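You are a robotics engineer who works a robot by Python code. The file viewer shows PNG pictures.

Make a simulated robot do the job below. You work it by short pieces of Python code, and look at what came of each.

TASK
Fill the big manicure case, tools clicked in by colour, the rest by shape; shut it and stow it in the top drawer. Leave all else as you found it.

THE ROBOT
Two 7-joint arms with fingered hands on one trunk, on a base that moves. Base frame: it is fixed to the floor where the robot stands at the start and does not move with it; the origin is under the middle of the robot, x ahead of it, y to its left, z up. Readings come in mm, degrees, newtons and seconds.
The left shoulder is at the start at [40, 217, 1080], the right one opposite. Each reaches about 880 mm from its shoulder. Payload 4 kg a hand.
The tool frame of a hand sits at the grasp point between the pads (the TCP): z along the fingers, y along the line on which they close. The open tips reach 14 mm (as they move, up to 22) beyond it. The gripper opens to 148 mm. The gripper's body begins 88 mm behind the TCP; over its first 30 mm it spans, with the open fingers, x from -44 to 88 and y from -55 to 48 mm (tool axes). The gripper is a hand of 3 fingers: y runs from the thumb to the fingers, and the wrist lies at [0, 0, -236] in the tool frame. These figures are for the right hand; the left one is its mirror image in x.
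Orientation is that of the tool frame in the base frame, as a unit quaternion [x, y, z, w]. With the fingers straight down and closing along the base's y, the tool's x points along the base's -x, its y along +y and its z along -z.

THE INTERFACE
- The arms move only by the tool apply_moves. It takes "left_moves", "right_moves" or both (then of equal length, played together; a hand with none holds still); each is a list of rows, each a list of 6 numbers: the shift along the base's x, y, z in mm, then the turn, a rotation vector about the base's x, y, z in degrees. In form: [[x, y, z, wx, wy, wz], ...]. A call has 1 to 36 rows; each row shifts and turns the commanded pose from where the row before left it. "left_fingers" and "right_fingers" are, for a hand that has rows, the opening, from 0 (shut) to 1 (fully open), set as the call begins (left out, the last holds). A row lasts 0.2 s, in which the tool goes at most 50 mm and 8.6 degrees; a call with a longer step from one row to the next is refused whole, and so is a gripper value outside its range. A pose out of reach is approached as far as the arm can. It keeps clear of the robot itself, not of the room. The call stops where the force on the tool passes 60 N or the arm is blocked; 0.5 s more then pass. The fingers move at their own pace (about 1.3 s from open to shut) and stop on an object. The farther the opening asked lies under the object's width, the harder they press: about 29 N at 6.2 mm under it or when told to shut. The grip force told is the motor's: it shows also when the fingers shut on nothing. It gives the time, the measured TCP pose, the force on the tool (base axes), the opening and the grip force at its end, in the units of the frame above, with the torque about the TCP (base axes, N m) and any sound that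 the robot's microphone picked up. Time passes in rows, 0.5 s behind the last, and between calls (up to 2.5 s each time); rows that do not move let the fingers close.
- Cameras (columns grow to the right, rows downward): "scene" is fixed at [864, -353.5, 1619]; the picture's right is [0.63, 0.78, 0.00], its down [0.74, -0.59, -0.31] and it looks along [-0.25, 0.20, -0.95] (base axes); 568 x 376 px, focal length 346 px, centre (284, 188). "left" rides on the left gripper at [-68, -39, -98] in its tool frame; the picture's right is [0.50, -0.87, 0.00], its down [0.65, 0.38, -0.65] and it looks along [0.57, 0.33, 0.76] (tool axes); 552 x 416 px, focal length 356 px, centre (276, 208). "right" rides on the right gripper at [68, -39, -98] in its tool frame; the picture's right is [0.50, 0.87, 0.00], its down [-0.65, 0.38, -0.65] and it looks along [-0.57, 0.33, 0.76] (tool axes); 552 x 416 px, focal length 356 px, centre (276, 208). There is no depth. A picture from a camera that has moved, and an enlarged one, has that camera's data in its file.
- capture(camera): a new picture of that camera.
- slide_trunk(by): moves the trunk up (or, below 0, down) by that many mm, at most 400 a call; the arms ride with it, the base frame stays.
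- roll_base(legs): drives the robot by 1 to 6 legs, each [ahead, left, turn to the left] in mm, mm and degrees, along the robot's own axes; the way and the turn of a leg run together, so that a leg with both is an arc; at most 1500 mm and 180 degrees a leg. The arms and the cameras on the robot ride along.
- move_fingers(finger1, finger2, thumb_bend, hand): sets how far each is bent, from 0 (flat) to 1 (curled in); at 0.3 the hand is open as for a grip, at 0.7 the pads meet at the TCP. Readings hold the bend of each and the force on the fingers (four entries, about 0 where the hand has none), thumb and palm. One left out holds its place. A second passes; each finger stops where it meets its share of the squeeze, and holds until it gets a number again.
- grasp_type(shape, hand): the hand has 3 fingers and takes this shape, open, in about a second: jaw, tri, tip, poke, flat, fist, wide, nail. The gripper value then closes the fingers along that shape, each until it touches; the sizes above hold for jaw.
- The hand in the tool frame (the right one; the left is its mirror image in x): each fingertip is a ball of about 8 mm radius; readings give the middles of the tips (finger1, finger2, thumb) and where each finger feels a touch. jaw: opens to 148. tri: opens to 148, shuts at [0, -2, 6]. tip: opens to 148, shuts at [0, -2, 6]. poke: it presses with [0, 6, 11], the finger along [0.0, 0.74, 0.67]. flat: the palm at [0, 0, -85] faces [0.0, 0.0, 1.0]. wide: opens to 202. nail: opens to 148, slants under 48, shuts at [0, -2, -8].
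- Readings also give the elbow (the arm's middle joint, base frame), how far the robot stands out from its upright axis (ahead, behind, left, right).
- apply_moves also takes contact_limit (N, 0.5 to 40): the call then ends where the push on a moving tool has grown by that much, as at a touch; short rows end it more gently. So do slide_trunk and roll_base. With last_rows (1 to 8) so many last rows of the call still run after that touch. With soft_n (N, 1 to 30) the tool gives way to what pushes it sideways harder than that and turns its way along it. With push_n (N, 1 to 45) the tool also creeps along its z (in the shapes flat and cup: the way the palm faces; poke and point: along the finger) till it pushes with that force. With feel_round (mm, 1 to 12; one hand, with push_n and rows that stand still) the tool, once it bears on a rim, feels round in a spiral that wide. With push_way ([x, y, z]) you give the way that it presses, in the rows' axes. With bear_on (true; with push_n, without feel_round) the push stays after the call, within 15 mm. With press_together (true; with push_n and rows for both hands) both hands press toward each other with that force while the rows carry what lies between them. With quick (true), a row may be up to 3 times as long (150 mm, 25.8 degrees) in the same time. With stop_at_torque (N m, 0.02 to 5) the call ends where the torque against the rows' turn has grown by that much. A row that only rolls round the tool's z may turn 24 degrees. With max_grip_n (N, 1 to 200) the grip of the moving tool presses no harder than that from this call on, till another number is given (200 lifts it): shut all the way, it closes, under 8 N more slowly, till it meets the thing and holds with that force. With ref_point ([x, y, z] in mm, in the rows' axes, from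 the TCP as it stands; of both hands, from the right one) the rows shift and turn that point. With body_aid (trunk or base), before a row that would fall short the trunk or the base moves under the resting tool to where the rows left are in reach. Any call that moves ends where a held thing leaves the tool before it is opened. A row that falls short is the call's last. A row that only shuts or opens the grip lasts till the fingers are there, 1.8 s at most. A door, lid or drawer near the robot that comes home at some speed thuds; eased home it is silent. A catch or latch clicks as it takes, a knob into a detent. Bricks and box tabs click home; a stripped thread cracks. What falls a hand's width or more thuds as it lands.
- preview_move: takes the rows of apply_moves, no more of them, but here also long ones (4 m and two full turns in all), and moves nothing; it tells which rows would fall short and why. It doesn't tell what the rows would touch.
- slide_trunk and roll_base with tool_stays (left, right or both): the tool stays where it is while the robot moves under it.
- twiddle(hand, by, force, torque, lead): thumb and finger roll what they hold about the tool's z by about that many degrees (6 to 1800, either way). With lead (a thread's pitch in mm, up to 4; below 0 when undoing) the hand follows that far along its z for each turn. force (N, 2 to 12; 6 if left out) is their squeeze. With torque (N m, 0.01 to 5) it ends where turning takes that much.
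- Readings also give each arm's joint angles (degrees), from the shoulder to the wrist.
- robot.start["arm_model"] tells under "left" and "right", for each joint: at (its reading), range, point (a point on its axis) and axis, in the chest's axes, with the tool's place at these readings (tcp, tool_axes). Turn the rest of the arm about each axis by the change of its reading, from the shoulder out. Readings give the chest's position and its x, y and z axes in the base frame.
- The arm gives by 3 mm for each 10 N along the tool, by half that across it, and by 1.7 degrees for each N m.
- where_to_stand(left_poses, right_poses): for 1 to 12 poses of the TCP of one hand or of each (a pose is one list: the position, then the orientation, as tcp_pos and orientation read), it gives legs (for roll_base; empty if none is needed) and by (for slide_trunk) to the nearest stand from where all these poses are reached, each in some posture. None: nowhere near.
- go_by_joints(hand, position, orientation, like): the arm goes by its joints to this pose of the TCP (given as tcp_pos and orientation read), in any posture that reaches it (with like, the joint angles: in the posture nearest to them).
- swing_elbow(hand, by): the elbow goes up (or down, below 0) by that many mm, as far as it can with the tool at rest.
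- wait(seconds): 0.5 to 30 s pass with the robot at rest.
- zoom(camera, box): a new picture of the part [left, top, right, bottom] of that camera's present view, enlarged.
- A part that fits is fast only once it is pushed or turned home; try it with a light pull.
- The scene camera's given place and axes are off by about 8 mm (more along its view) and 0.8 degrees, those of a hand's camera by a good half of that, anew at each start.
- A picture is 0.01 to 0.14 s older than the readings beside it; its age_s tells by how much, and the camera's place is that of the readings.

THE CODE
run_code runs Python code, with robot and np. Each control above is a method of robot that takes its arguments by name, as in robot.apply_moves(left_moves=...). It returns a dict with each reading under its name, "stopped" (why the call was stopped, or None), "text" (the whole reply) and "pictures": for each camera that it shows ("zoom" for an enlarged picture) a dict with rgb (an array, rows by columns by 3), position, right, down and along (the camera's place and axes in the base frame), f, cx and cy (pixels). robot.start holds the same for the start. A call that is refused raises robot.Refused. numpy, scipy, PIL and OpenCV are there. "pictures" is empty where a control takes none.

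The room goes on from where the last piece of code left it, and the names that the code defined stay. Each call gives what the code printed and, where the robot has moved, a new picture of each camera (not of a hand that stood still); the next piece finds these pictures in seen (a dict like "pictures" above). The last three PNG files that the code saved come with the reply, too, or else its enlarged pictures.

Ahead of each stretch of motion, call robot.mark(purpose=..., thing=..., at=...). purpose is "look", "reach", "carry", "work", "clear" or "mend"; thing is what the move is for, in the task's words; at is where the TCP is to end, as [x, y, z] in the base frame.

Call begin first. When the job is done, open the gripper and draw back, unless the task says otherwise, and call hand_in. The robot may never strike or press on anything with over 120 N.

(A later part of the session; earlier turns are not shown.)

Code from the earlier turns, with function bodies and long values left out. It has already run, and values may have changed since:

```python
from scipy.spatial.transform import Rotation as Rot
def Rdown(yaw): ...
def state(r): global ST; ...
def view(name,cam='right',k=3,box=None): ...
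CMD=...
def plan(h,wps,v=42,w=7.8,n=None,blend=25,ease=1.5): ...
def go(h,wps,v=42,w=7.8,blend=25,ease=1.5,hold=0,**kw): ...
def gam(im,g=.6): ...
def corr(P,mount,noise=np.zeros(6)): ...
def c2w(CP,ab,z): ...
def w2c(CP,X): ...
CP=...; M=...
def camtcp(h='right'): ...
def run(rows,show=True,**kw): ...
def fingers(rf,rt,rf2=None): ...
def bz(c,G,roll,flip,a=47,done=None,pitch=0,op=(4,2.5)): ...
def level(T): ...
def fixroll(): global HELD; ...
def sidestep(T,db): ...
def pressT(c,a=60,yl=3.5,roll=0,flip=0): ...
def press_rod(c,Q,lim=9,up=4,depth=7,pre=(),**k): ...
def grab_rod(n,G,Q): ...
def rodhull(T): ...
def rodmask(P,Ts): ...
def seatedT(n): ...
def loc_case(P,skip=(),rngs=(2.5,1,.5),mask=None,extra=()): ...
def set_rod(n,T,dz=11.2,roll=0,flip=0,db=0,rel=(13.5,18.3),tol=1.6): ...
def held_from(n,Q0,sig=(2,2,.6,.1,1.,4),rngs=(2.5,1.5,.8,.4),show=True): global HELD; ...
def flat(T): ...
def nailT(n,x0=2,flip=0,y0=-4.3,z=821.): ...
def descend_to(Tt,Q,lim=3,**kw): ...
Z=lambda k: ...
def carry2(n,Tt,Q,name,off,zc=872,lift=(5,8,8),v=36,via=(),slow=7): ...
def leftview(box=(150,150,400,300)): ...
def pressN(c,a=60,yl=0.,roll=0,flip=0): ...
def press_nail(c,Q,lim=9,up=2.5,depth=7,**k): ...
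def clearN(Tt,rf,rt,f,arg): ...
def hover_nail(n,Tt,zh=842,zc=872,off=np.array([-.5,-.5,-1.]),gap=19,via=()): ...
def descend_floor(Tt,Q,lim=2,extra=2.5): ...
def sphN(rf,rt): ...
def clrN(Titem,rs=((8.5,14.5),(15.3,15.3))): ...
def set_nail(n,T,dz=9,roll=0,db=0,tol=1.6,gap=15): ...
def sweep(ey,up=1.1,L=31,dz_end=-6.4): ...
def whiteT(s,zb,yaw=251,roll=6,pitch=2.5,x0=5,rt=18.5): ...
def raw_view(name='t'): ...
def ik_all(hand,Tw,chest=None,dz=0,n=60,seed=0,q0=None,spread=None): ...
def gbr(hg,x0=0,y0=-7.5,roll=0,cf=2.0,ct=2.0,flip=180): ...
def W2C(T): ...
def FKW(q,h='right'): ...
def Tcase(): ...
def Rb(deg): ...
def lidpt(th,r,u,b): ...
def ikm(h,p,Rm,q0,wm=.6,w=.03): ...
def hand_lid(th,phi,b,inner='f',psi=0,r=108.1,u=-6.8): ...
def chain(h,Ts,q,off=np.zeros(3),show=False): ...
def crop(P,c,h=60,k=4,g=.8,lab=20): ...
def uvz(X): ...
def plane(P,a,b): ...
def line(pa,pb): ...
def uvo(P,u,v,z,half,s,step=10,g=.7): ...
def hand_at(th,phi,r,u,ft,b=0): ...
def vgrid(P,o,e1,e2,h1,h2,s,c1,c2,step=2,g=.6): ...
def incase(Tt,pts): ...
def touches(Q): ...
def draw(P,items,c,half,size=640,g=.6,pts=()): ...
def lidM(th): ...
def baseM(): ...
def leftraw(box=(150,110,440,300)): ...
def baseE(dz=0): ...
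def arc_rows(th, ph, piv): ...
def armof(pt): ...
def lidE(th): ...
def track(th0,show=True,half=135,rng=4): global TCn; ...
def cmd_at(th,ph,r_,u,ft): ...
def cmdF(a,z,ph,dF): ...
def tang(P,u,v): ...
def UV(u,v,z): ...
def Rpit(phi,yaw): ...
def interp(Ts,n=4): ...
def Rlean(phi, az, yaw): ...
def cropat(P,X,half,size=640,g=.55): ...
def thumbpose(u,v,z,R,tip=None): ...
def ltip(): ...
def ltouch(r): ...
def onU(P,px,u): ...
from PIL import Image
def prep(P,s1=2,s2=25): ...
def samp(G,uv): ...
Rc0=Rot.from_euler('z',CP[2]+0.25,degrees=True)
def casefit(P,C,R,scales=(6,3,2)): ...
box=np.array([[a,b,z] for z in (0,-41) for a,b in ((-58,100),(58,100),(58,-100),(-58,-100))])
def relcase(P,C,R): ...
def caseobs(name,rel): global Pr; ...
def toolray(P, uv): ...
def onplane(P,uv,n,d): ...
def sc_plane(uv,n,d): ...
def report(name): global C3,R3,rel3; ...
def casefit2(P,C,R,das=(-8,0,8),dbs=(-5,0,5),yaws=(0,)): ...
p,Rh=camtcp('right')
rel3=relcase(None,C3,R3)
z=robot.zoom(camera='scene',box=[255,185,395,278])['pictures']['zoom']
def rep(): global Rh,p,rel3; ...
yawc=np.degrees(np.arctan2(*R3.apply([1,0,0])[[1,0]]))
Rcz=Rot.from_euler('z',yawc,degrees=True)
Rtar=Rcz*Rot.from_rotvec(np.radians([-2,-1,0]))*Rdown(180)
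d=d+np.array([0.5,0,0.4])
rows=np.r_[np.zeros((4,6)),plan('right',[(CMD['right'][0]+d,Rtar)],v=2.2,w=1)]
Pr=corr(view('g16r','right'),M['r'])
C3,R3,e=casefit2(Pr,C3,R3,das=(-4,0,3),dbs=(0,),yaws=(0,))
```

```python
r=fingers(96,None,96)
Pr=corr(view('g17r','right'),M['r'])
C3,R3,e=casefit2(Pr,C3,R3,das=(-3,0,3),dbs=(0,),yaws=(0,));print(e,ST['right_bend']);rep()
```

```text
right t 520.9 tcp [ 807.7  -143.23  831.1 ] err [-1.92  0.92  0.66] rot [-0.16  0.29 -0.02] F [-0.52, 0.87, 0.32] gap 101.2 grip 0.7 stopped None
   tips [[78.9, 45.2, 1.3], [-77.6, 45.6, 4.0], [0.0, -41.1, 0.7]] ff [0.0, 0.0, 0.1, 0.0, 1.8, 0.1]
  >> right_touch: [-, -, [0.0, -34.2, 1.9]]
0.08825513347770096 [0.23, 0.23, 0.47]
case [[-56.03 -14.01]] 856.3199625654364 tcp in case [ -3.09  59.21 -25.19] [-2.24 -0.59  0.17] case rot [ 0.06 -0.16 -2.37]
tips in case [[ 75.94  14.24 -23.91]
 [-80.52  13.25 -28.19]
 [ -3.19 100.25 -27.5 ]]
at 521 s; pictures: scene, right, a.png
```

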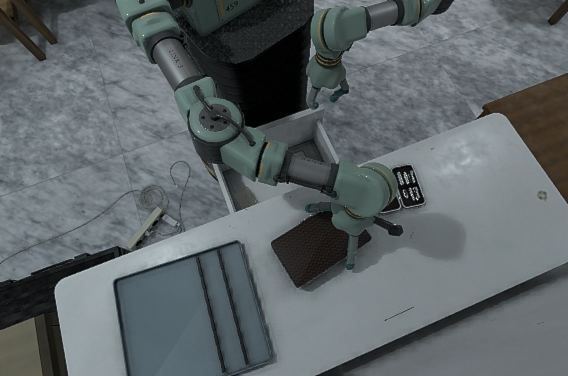

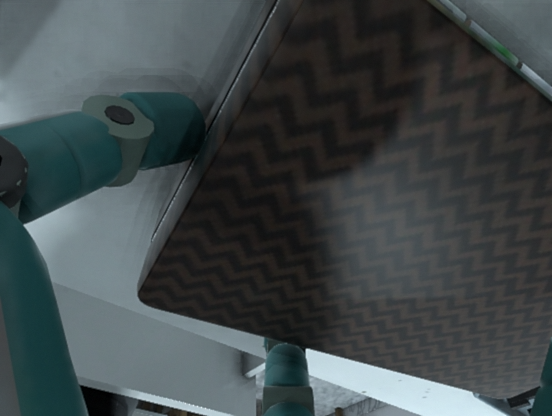

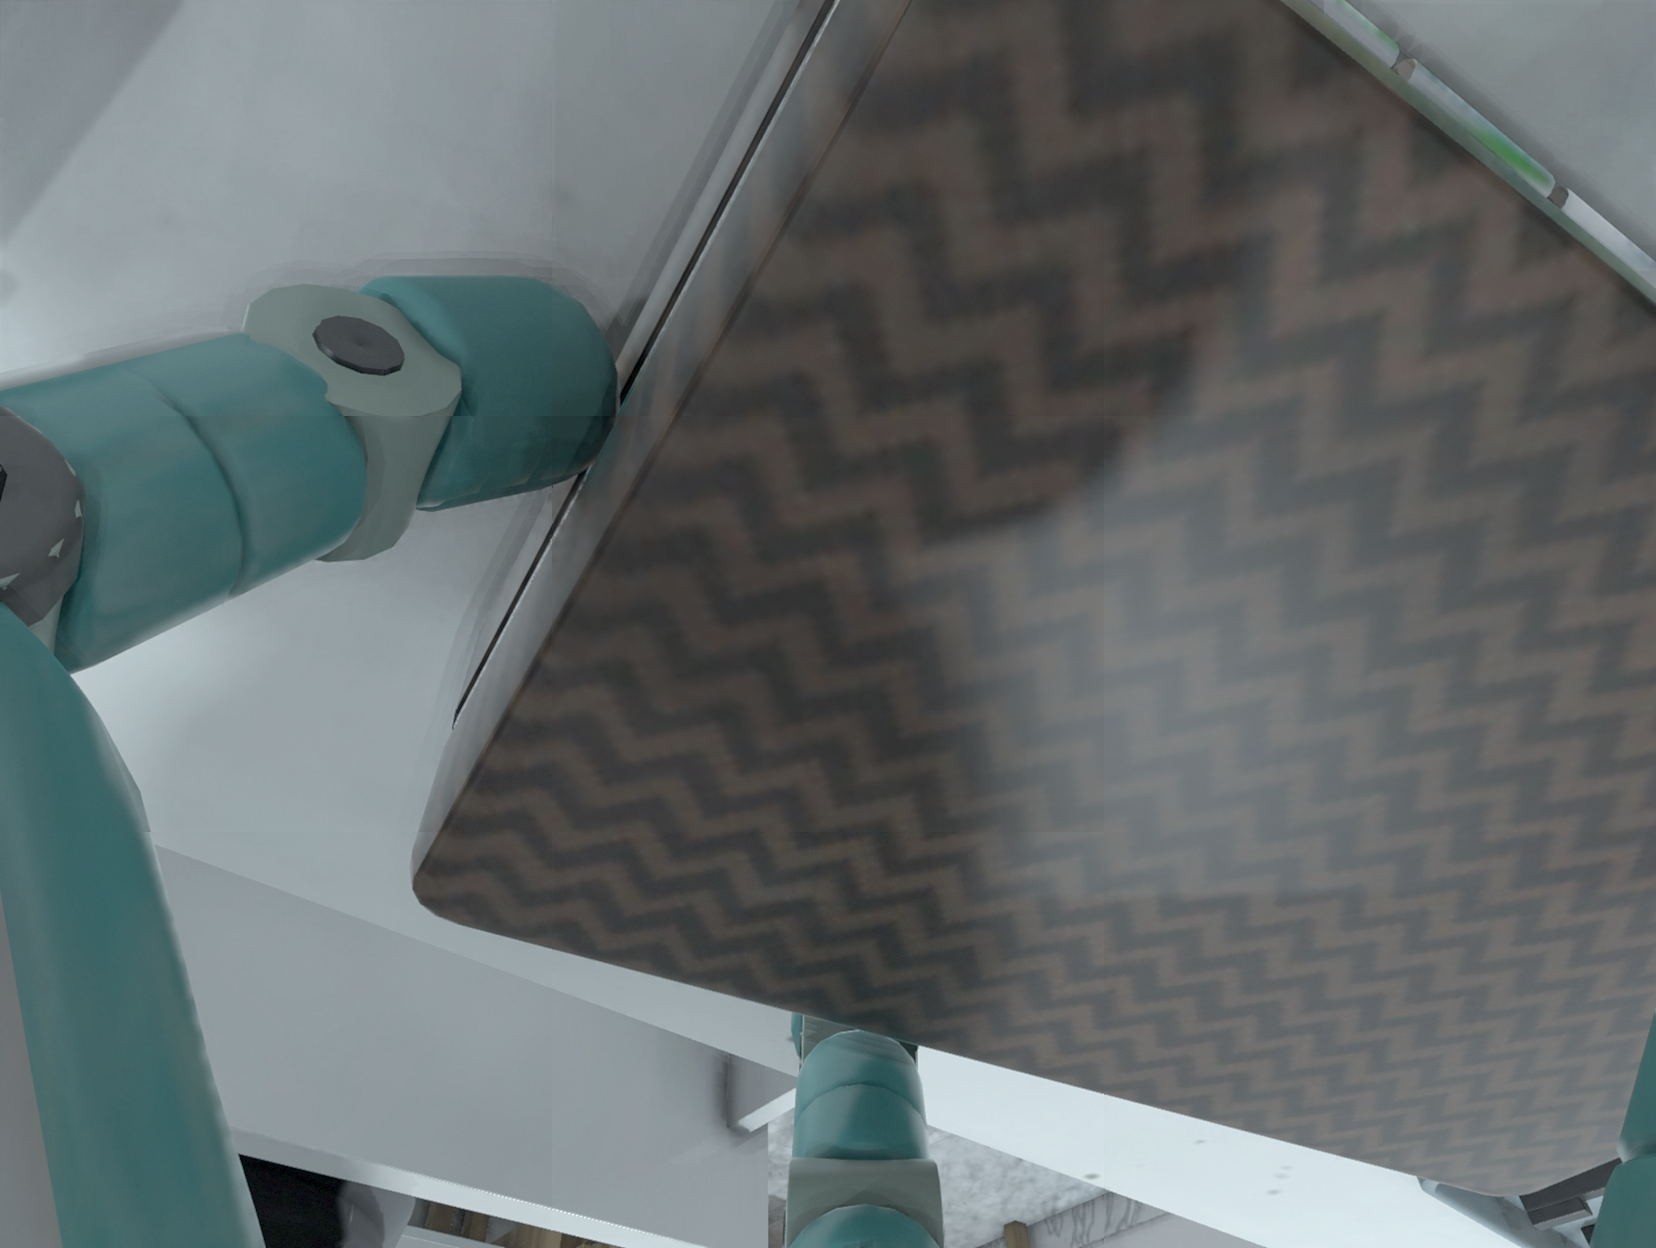

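```python
r=fingers(None,49)
Pr=corr(view('g18r','right'),M['r'])
C3,R3,e=casefit2(Pr,C3,R3,das=(0,),dbs=(-16,-11,-6),yaws=(0,));print(e,ST['right_bend']);rep()
```

```text
right t 522.2 tcp [ 808.76 -143.93  829.96] err [-0.86  0.22 -0.48] rot [-0.17  0.25 -0.03] F [-0.09, 0.11, 0.17] gap 106.3 grip 0.1 stopped None
   tips [[78.5, 46.4, 2.0], [-79.1, 46.1, 2.0], [0.5, -45.6, 4.3]] ff [0.0, 0.1, 0.1, 0.1, 0.0, 0.1]
0.04674700152756916 [0.22, 0.22, 0.41]
case [[-55.79 -25.32]] 854.5872172542774 tcp in case [ -2.51  70.06 -24.55] [-2.13 -0.74  0.1 ] case rot [-0.06 -0.03 -2.3 ]
tips in case [[ 76.07  23.77 -23.82]
 [-81.51  23.77 -25.85]
 [ -2.02 115.47 -30.54]]
at 522 s; pictures: scene, right, a.png
```

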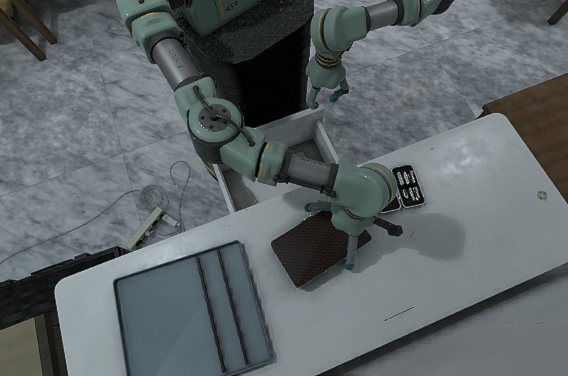

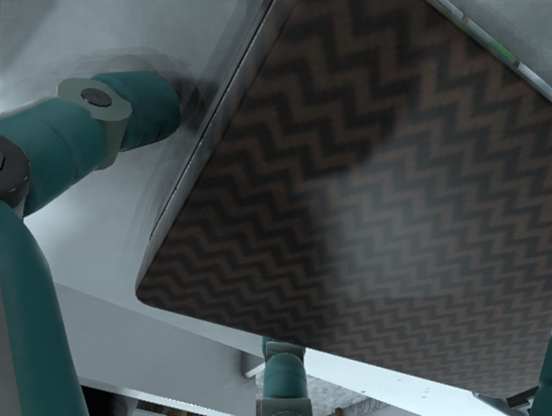

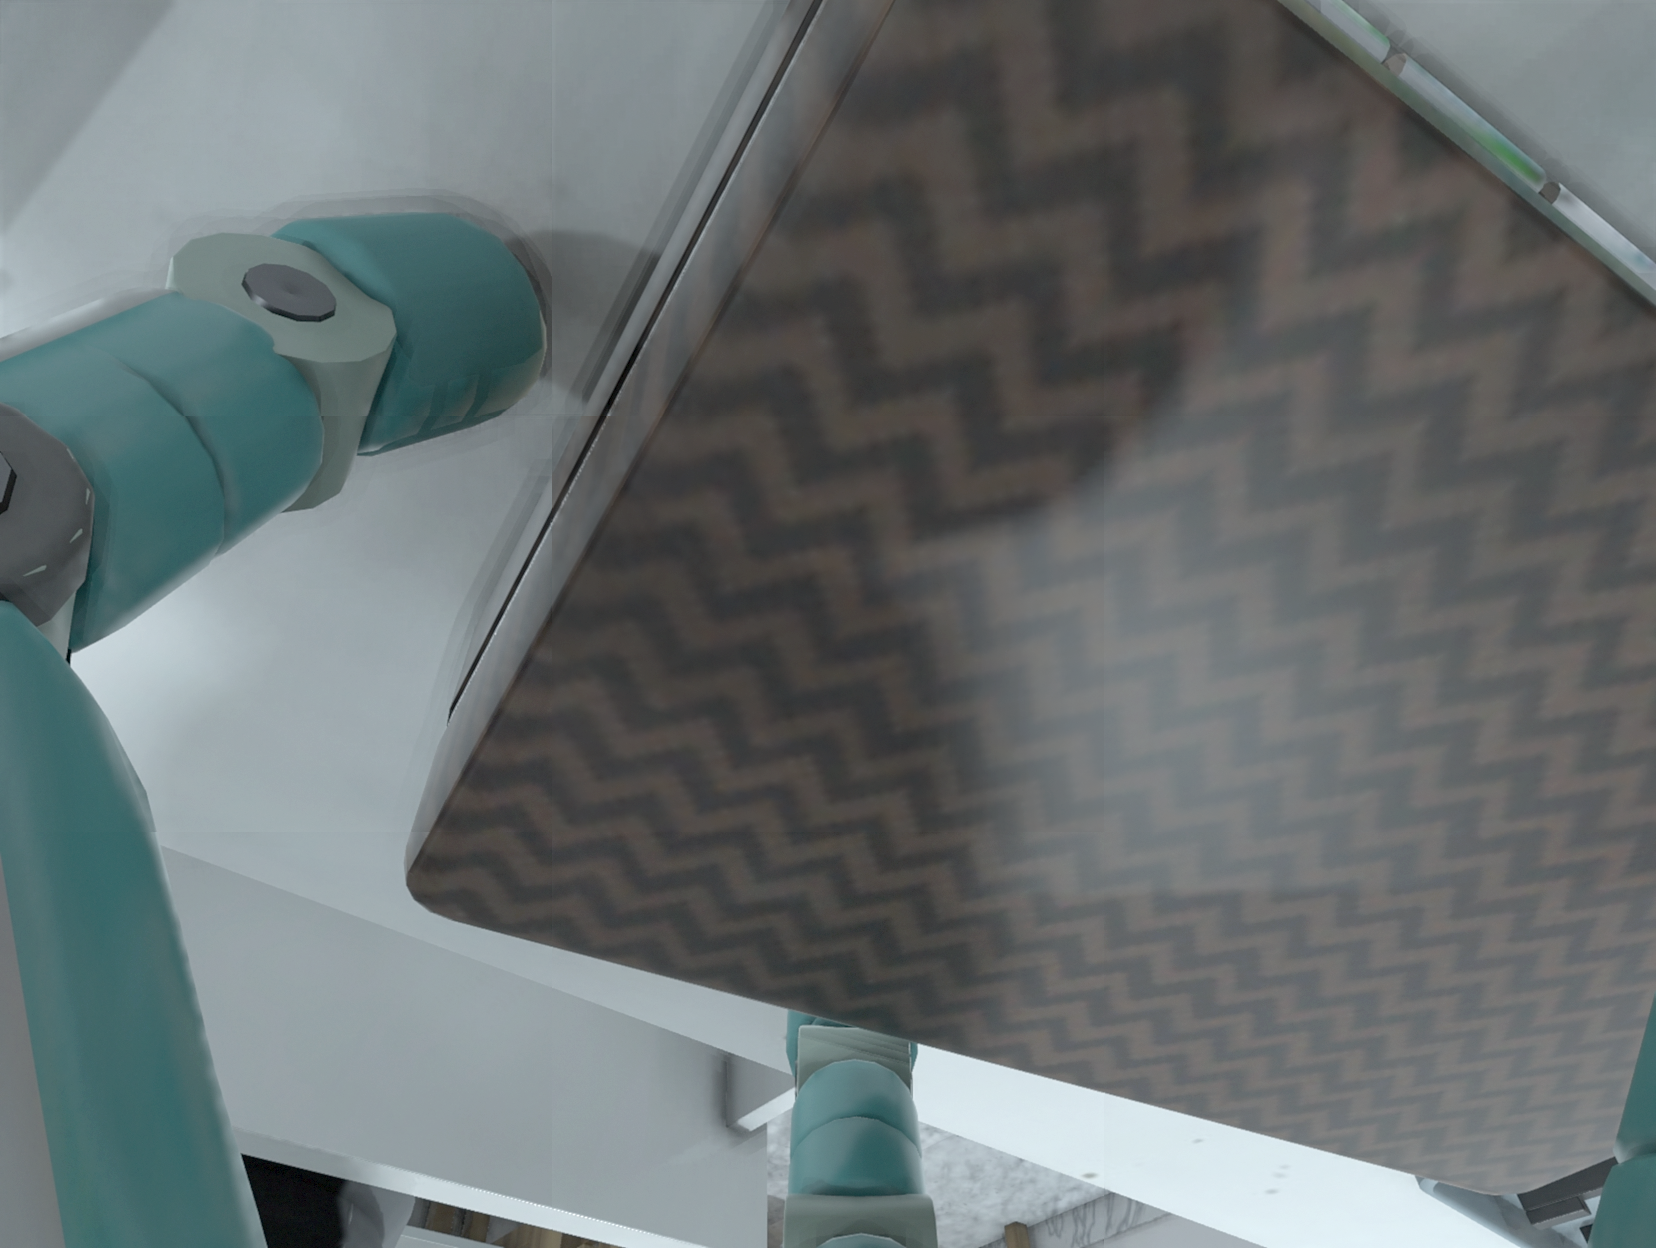

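```python
d=Rcz.apply(np.array([0,63.6,-24.4])-R3.inv().apply(p-C3))
robot.mark(purpose='reach',thing='big manicure case',at=(p+d).tolist())
r=go('right',[(CMD['right'][0]+d,CMD['right'][1])],v=3,w=1,max_grip_n=18)
Pr=corr(view('g19r','right'),M['r'])
C3,R3,e=casefit2(Pr,C3,R3,das=(0,),dbs=(0,),yaws=(0,));print(e,ST['right_bend']);rep()
if abs(R3.inv().apply(p-C3)[0])<1.2 and max(ST['right_finger forces'])<.5:
    r=fingers(66,None)
    Pr=corr(view('g20r','right'),M['r'])
    C3,R3,e=casefit2(Pr,C3,R3,das=(-3,0,3),dbs=(0,3),yaws=(0,));print(e,ST['right_bend']);rep()
```

```text
right t 523.6 tcp [ 811.37 -149.88  830.03] err [-0.1   0.95 -0.56] rot [-0.27  0.18 -0.05] F [-0.7, 0.6, 1.1] gap 105.0 grip 0.4 stopped None
   tips [[78.5, 46.4, 2.0], [-79.1, 46.1, 2.0], [0.6, -45.3, 3.0]] ff [0.0, 0.0, 0.0, 0.0, 0.2, 0.1]
0.045154313622719405 [0.22, 0.22, 0.43]
case [[-55.68 -25.24]] 854.9186530133053 tcp in case [  0.55  64.37 -24.72] [-2.13 -0.73  0.07] case rot [-0.16 -0.11 -2.3 ]
tips in case [[ 79.11  18.04 -23.99]
 [-78.47  18.11 -26.01]
 [  1.14 109.52 -29.39]]
right t 525.0 tcp [ 811.64 -151.12  829.97] err [ 0.16 -0.29 -0.62] rot [-0.14  0.27 -0.17] F [-0.55, -0.26, 0.18] gap 90.7 grip 3.5 stopped None
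   tips [[65.3, 36.8, 6.3], [-64.5, 37.3, 4.6], [0.0, -46.7, 4.8]] ff [2.9, 4.0, 0.0, 0.1, 0.0, 0.0]
  >> right_touch: [[57.7, 37.4, 2.2], [-58.7, 37.1, 4.5], -]
0.044011570031690365 [0.34, 0.34, 0.44]
case [[-55.46 -25.47]] 854.7563857203222 tcp in case [  0.73  63.34 -24.72] [-2.11 -0.76 -0.01] case rot [-0.06  0.02 -2.34]
tips in case [[ 66.1   26.34 -28.79]
 [-63.72  25.89 -28.8 ]
 [  0.81 109.83 -31.23]]
at 525 s; pictures: scene, right, a.png
```

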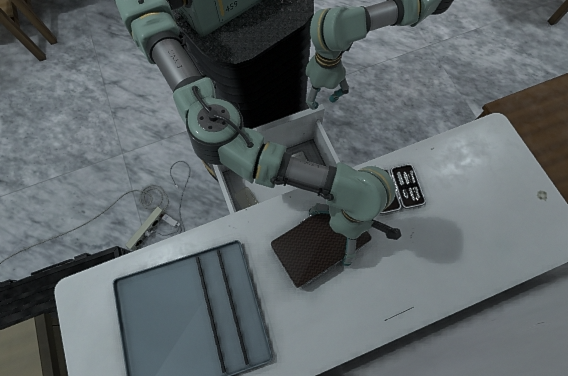

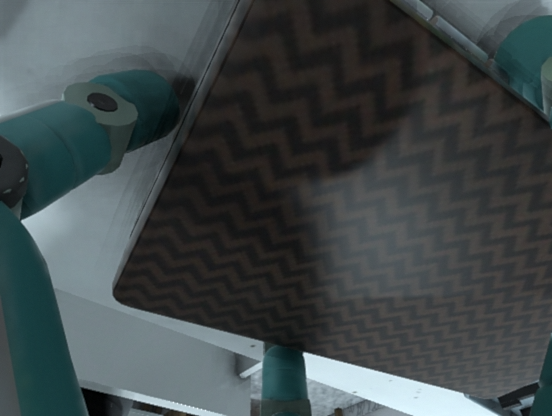

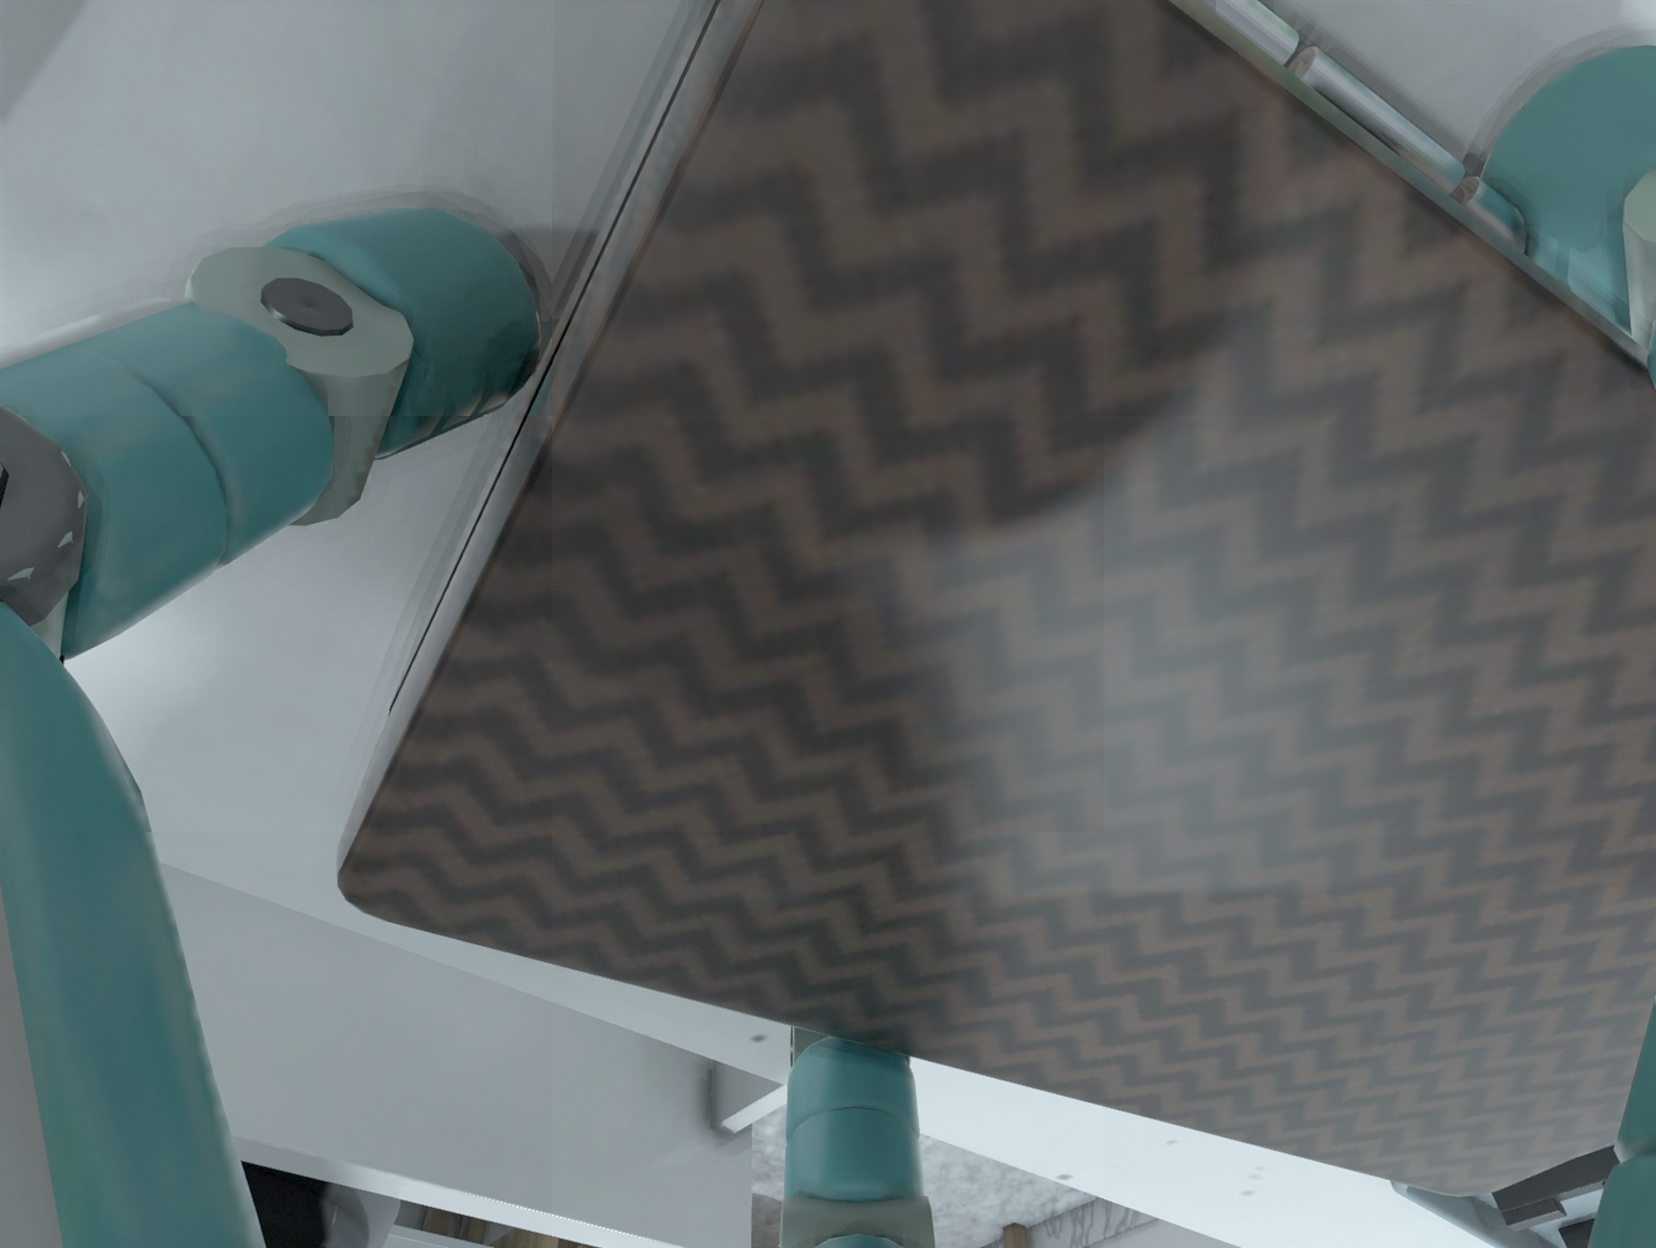

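```python
r=run({'right':np.zeros((1,6))},max_grip_n=45,show=False)
r=fingers(42,None)
Pr=corr(view('g21r','right'),M['r'])
C3,R3,e=casefit2(Pr,C3,R3,das=(0,),dbs=(0,3),yaws=(0,));print(e,ST['right_bend'],ST['right_moment']);rep()
```

```text
right t 526.2 tcp [ 811.85 -150.78  829.99] err [ 0.37  0.05 -0.6 ] rot [-0.2   0.34 -0.12] F [-0.6, -1.24, -0.09] gap 89.7 grip 8.8 stopped None
   tips [[63.5, 32.4, 4.8], [-64.4, 33.2, 5.8], [-0.3, -50.5, 5.3]] ff [8.9, 8.8, 0.0, 0.0, 0.0, 0.0]
  >> right_touch: [[57.3, 33.1, 3.7], [-59.0, 34.3, 5.4], -]
0.0400370166344647 [0.36, 0.35, 0.42] [-0.01, 0.03, -0.01]
case [[-54.93 -22.05]] 854.7988395901722 tcp in case [  0.55  60.27 -24.72] [-2.15 -0.69 -0.02] case rot [-0.08  0.01 -2.28]
tips in case [[ 64.09  27.71 -27.53]
 [-63.79  26.89 -30.03]
 [  0.34 110.54 -31.91]]
at 526 s; pictures: scene, a.png
```

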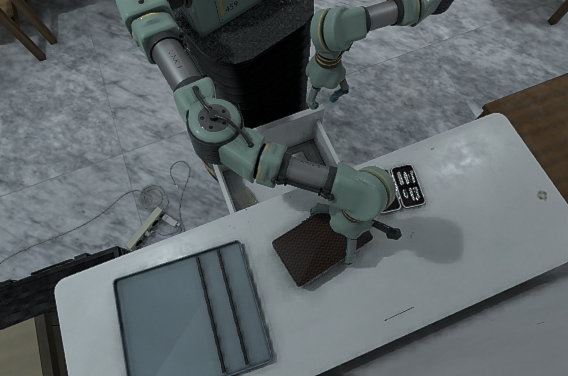

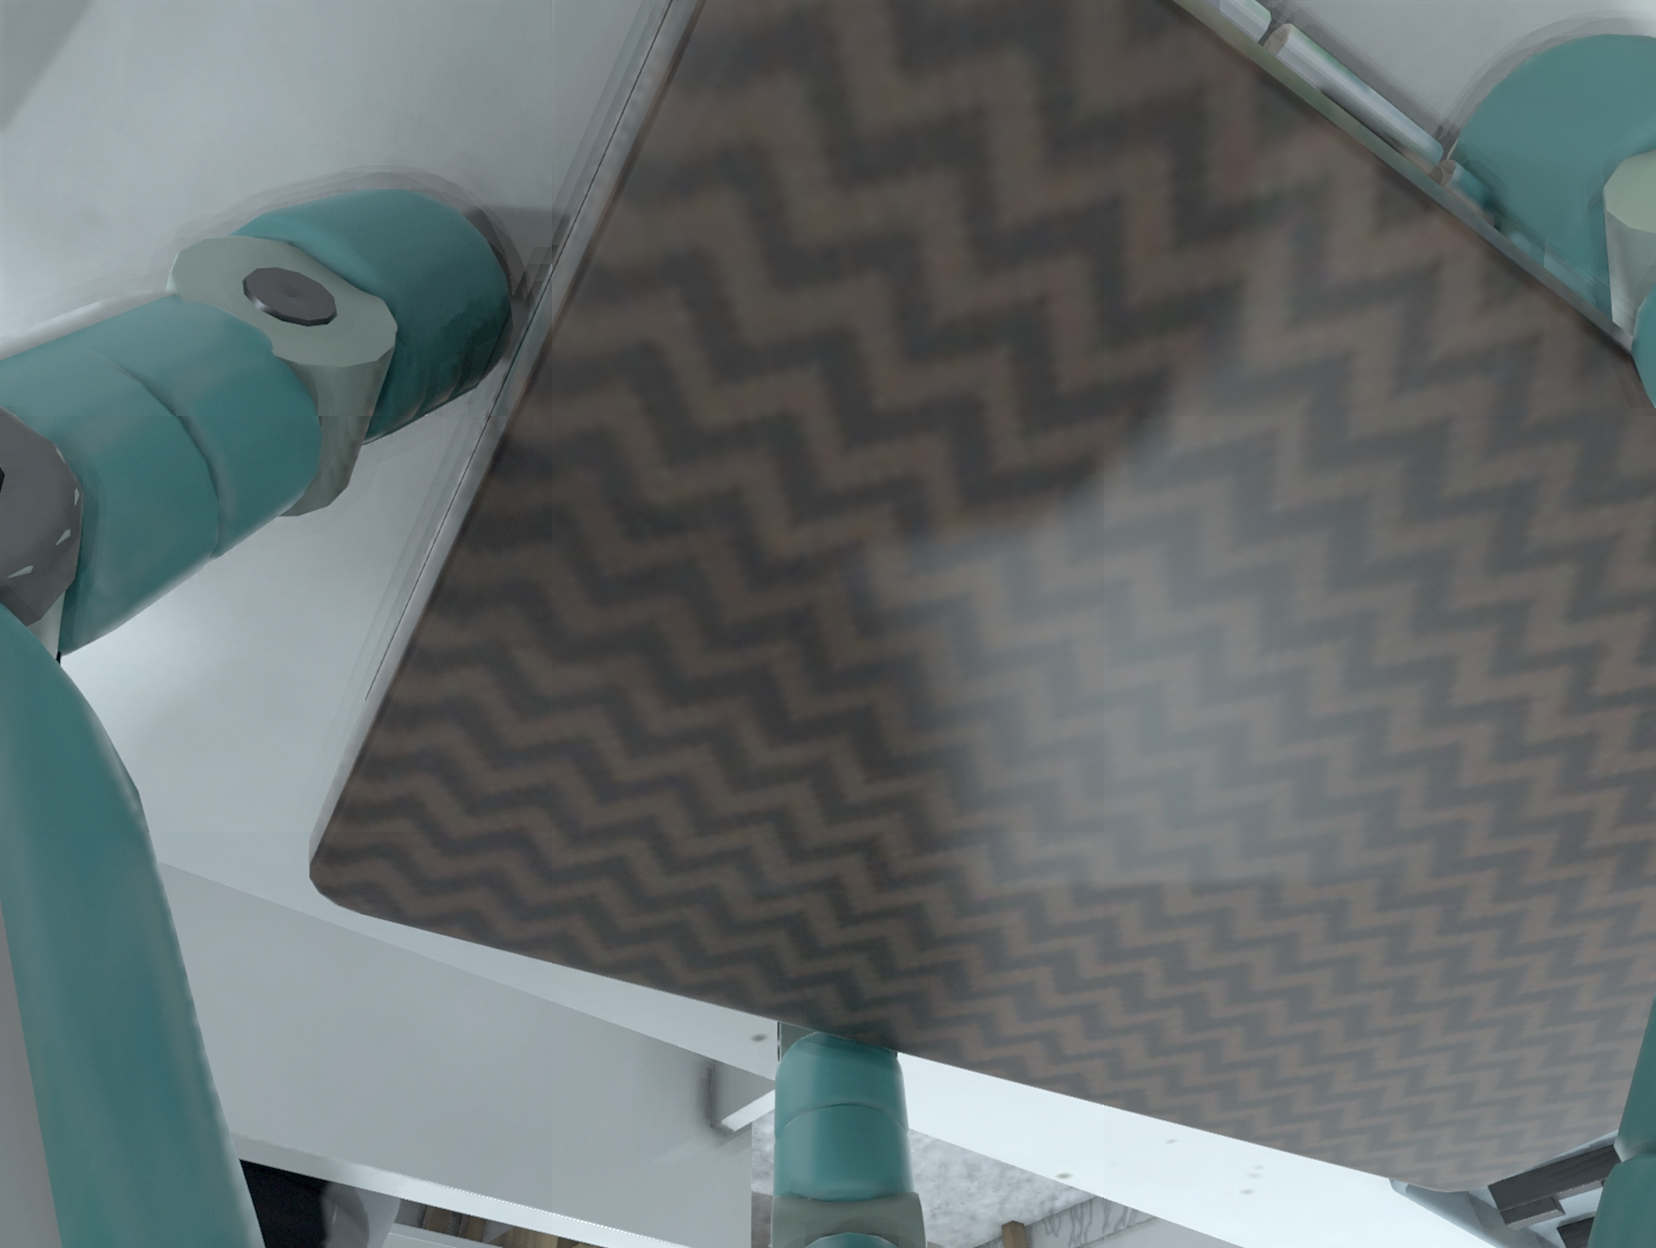

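```python
r=fingers(None,45.5)
Pr=corr(view('g22r','right'),M['r'])
C3,R3,e=casefit2(Pr,C3,R3,das=(0,),dbs=(-3,0),yaws=(0,));print(e,ST['right_bend'],ST['right_moment']);rep()
```

```text
right t 527.1 tcp [ 812.35 -149.37  829.42] err [ 0.87  1.46 -1.17] rot [-0.15  0.31 -0.06] F [0.16, -1.17, -0.14] gap 87.2 grip 11.0 stopped None
   tips [[63.0, 34.1, 5.6], [-63.7, 34.5, 5.3], [0.2, -46.5, 5.3]] ff [9.2, 9.0, 0.0, 0.0, 3.8, 0.0]
  >> right_touch: [[58.0, 34.5, 4.8], [-58.9, 34.8, 4.5], [-0.2, -39.3, 4.5]]
0.04119208452308554 [0.35, 0.35, 0.47] [-0.08, -0.02, -0.06]
case [[-54.52 -21.48]] 854.3417167188062 tcp in case [  0.54  61.1  -24.94] [-2.2  -0.69  0.01] case rot [ 0.01 -0.02 -2.25]
tips in case [[ 63.6   26.84 -28.46]
 [-63.09  26.4  -29.68]
 [  0.81 107.36 -32.01]]
at 527 s; pictures: scene, a.png
```

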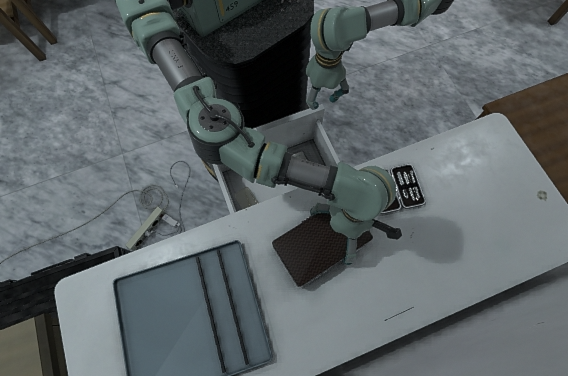

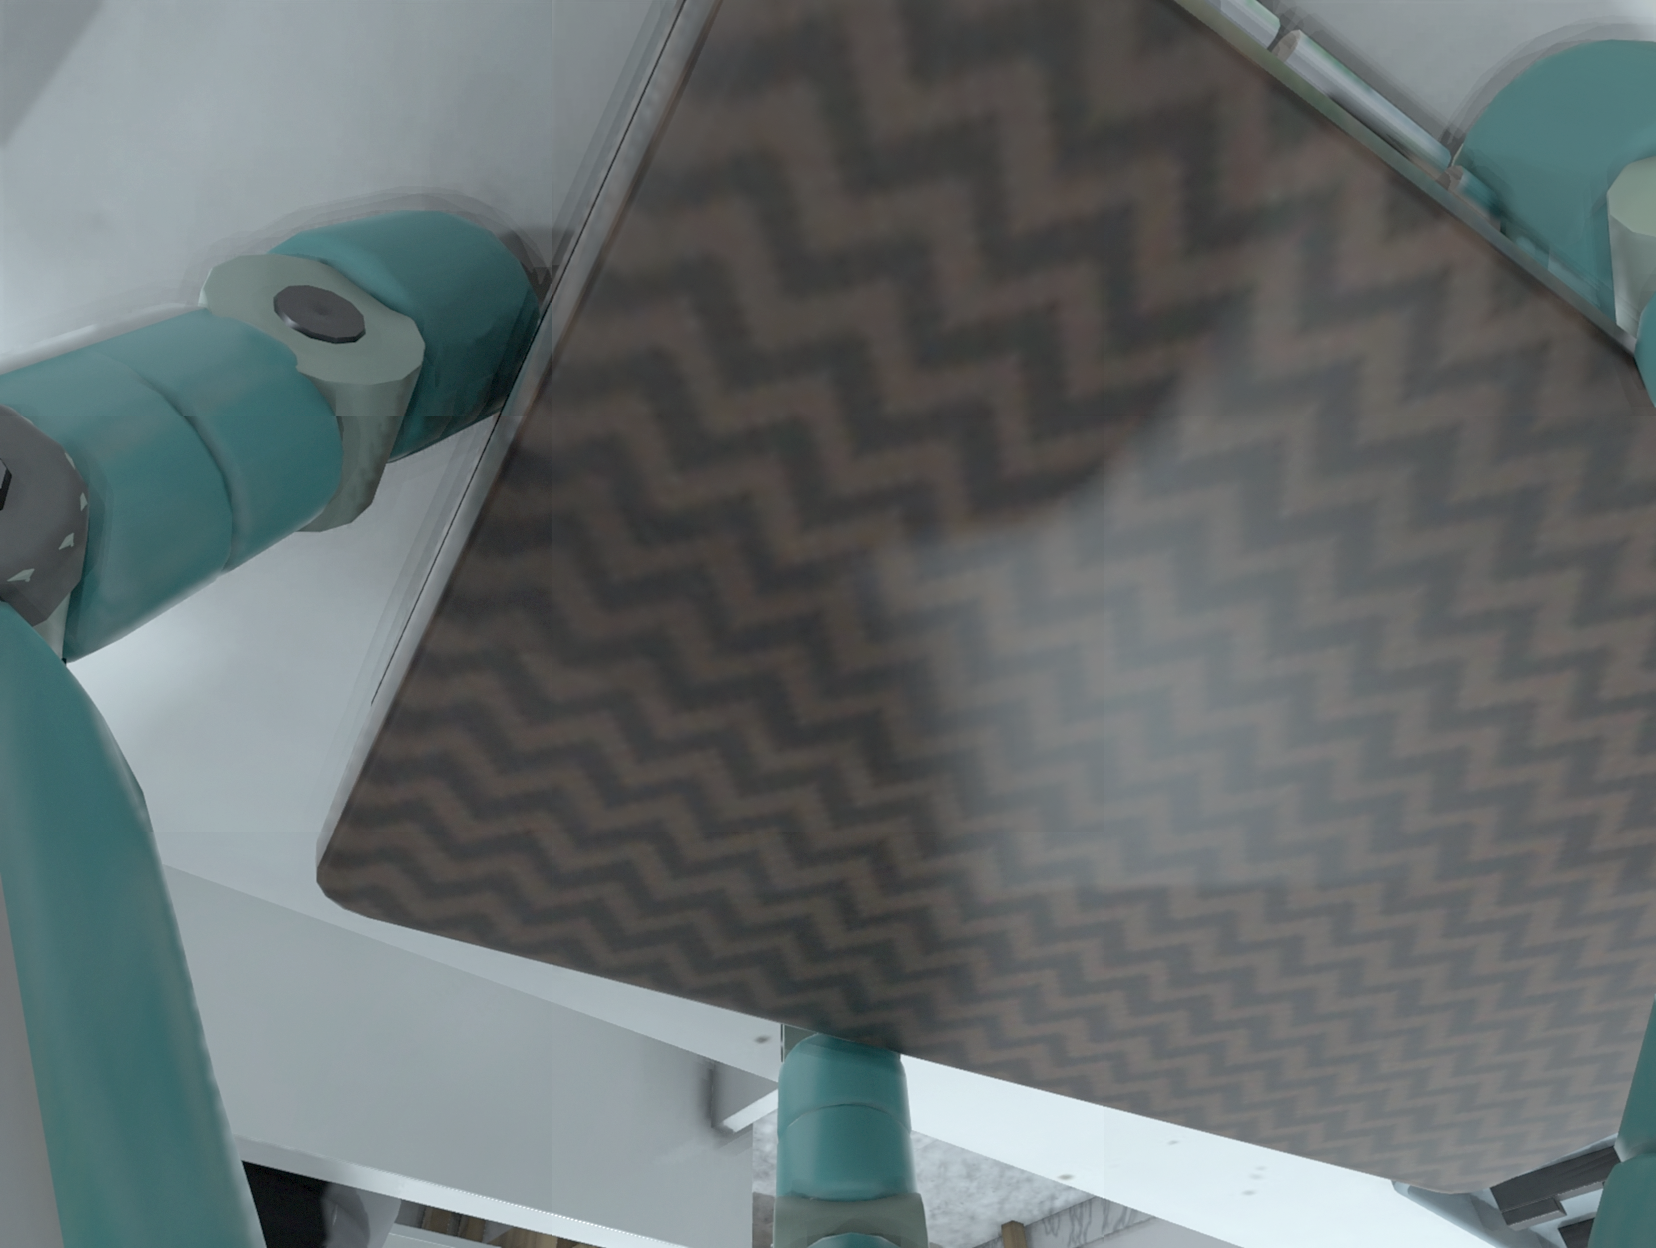

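```python
r=fingers(18,None)
Pr=corr(view('g23r','right'),M['r'])
C3,R3,e=casefit2(Pr,C3,R3,das=(0,),dbs=(0,2),yaws=(0,));print(e,ST['right_bend'],ST['right_moment']);rep()
```

```text
right t 528.0 tcp [ 811.86 -150.68  830.75] err [0.38 0.15 0.15] rot [-0.3   0.17 -0.09] F [0.44, -0.21, -0.21] gap 87.2 grip 12.6 stopped None
   tips [[62.9, 32.7, 5.4], [-64.0, 33.2, 4.6], [0.4, -46.7, 4.6]] ff [9.7, 9.8, 0.0, 0.0, 4.3, 0.0]
  >> right_touch: [[58.6, 33.2, 4.2], [-59.2, 34.5, 4.7], [0.1, -40.7, 4.7]]
0.039846647377032134 [0.36, 0.35, 0.47] [-0.07, -0.01, 0.01]
case [[-55.01 -22.19]] 855.8529172446563 tcp in case [  0.58  60.52 -25.02] [-2.23 -0.72 -0.  ] case rot [-0.09 -0.13 -2.27]
tips in case [[ 63.53  27.65 -28.35]
 [-63.37  27.15 -29.13]
 [  1.05 107.01 -31.43]]
at 528 s; pictures: scene, a.png
```

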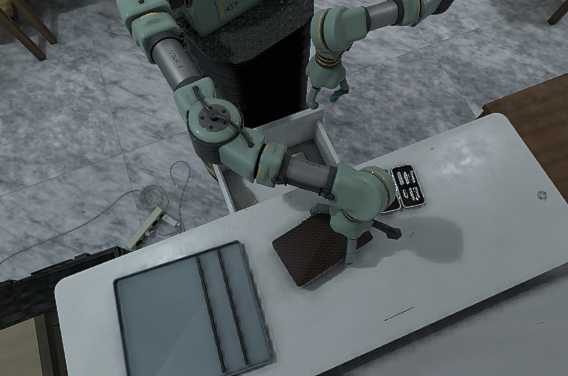

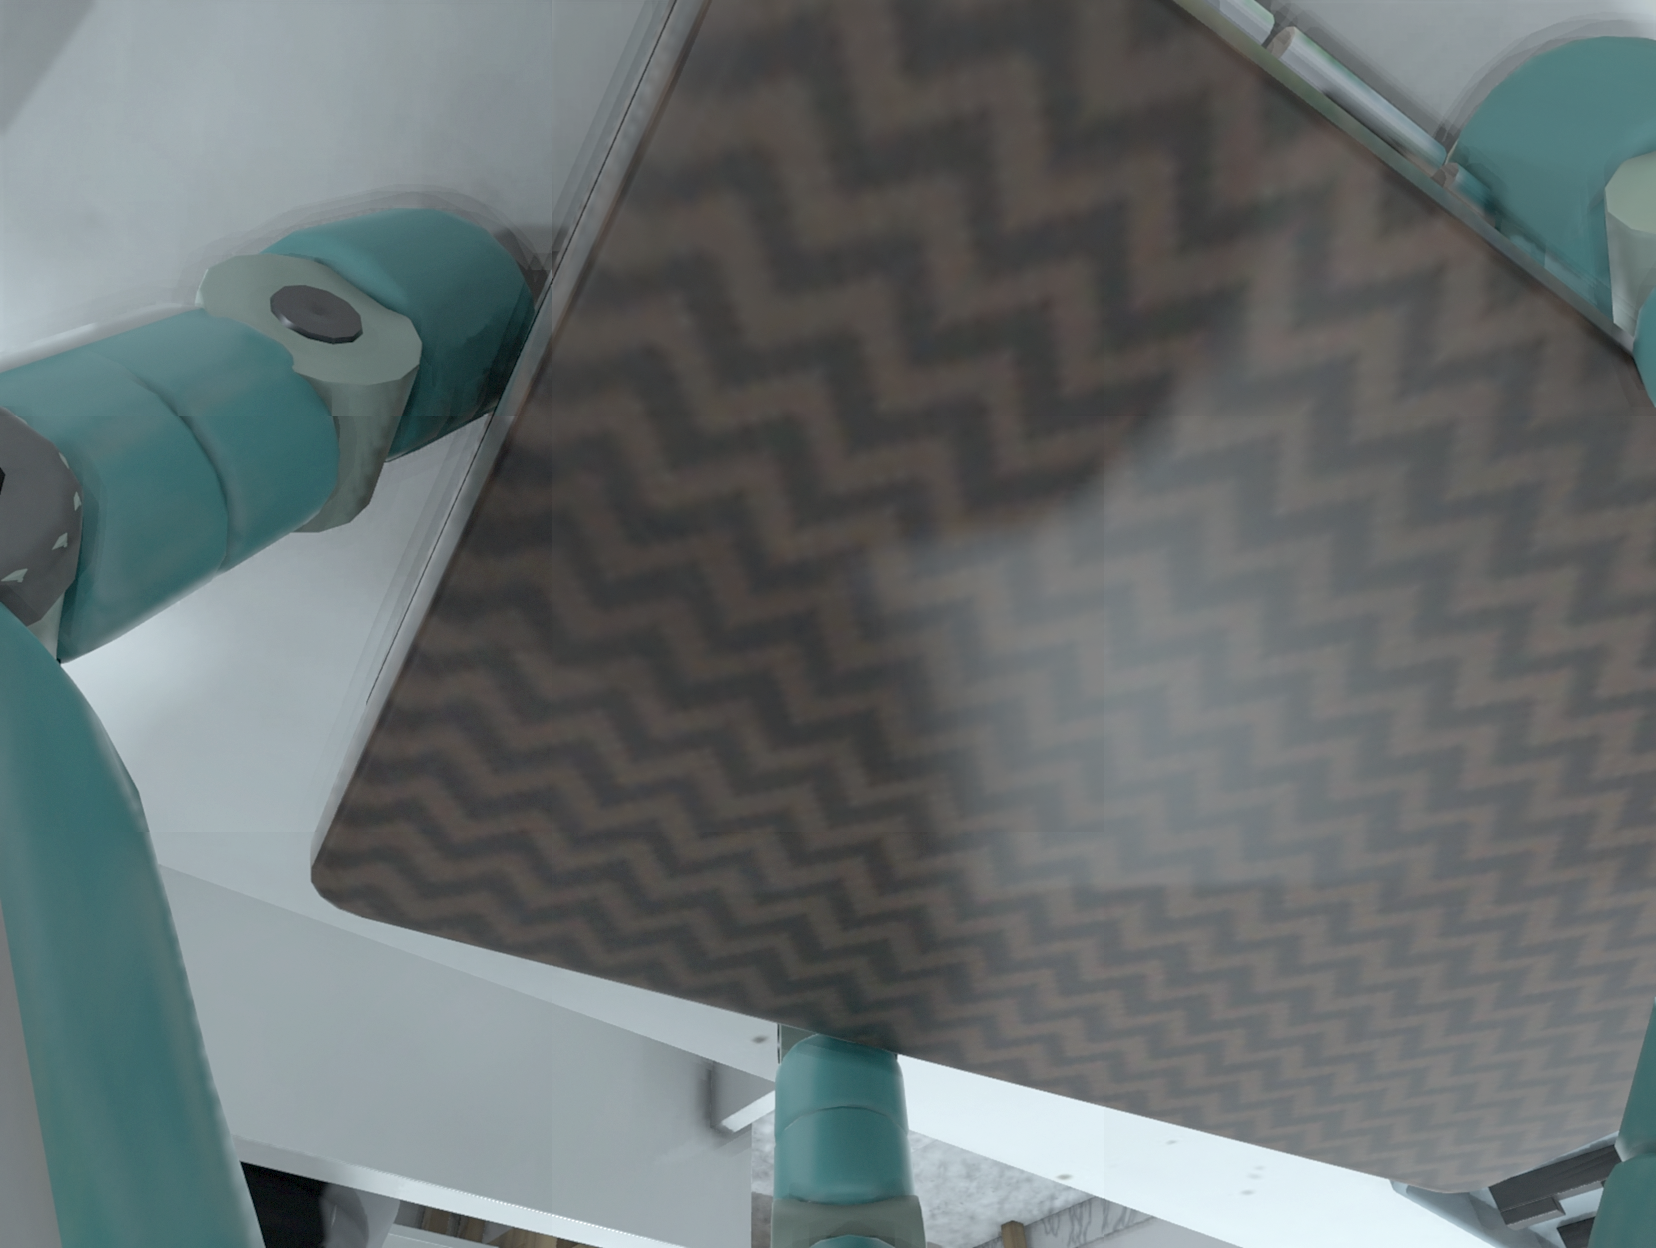

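```python
rel0=rel3
robot.mark(purpose='carry',thing='big manicure case',at=(CMD['right'][0]+[0,0,25]).tolist())
r=go('right',[(CMD['right'][0]+[0,0,25],CMD['right'][1])],v=5,w=2,hold=3)
def obs(name,pit=(0,3,6),dz=(0,)):
    global Pr,C3,R3
    Pr=corr(view(name,'right'),M['r']);p,Rh=camtcp('right');C=p+Rh.apply(rel3[0]);R=Rh*rel3[1];out=[]
    for t in pit:
        piv=C+R.apply([0,27,-29]);dR=Rot.from_rotvec(R.apply([np.radians(t),0,0]))
        for z in dz:
            c_,r_,e,s=casefit(Pr,piv+dR.apply(C-piv)+[0,0,z],dR*R,scales=(6,3));out.append((e,c_,r_))
    e,c_,r_=min(out,key=lambda t:t[0]);C3,R3,e,s=casefit(Pr,c_,r_,scales=(2,));print('e',e,'M',ST['right_moment']);rep()
    print('corners uvz',np.array([uvz(x) for x in (C3+R3.apply(box))[4:]]).round(1).tolist())
obs('g24r',dz=(0,-2))
```

```text
right t 530.1 tcp [ 811.36 -150.37  853.95] err [-0.12  0.47 -1.64] rot [-0.    0.49 -0.02] F [-0.25, 0.04, -6.46] gap 87.2 grip 12.6 stopped None
   tips [[62.9, 32.7, 5.4], [-64.0, 33.2, 4.6], [0.4, -46.7, 4.6]] ff [9.7, 9.5, 0.1, 0.0, 5.0, 0.0]
  >> right_touch: [[58.1, 33.3, 3.9], [-58.5, 33.6, 4.8], [-0.5, -40.8, 4.4]]
e 0.0571860750235045 M [0.34, -0.01, 0.01]
case [[-55.2  -22.47]] 877.3915243235496 tcp in case [  0.55  60.34 -25.15] [-3.67 -0.82 -0.04] case rot [ 1.62  0.28 -2.15]
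tips in case [[ 63.48  27.34 -27.54]
 [-63.42  26.93 -28.53]
 [  1.07 106.65 -32.72]]
corners uvz [[755.1, 117.3, 839.5], [869.0, 139.4, 838.9], [907.2, -56.8, 833.3], [793.3, -79.0, 833.9]]
at 530 s; pictures: scene, right, a.png
```

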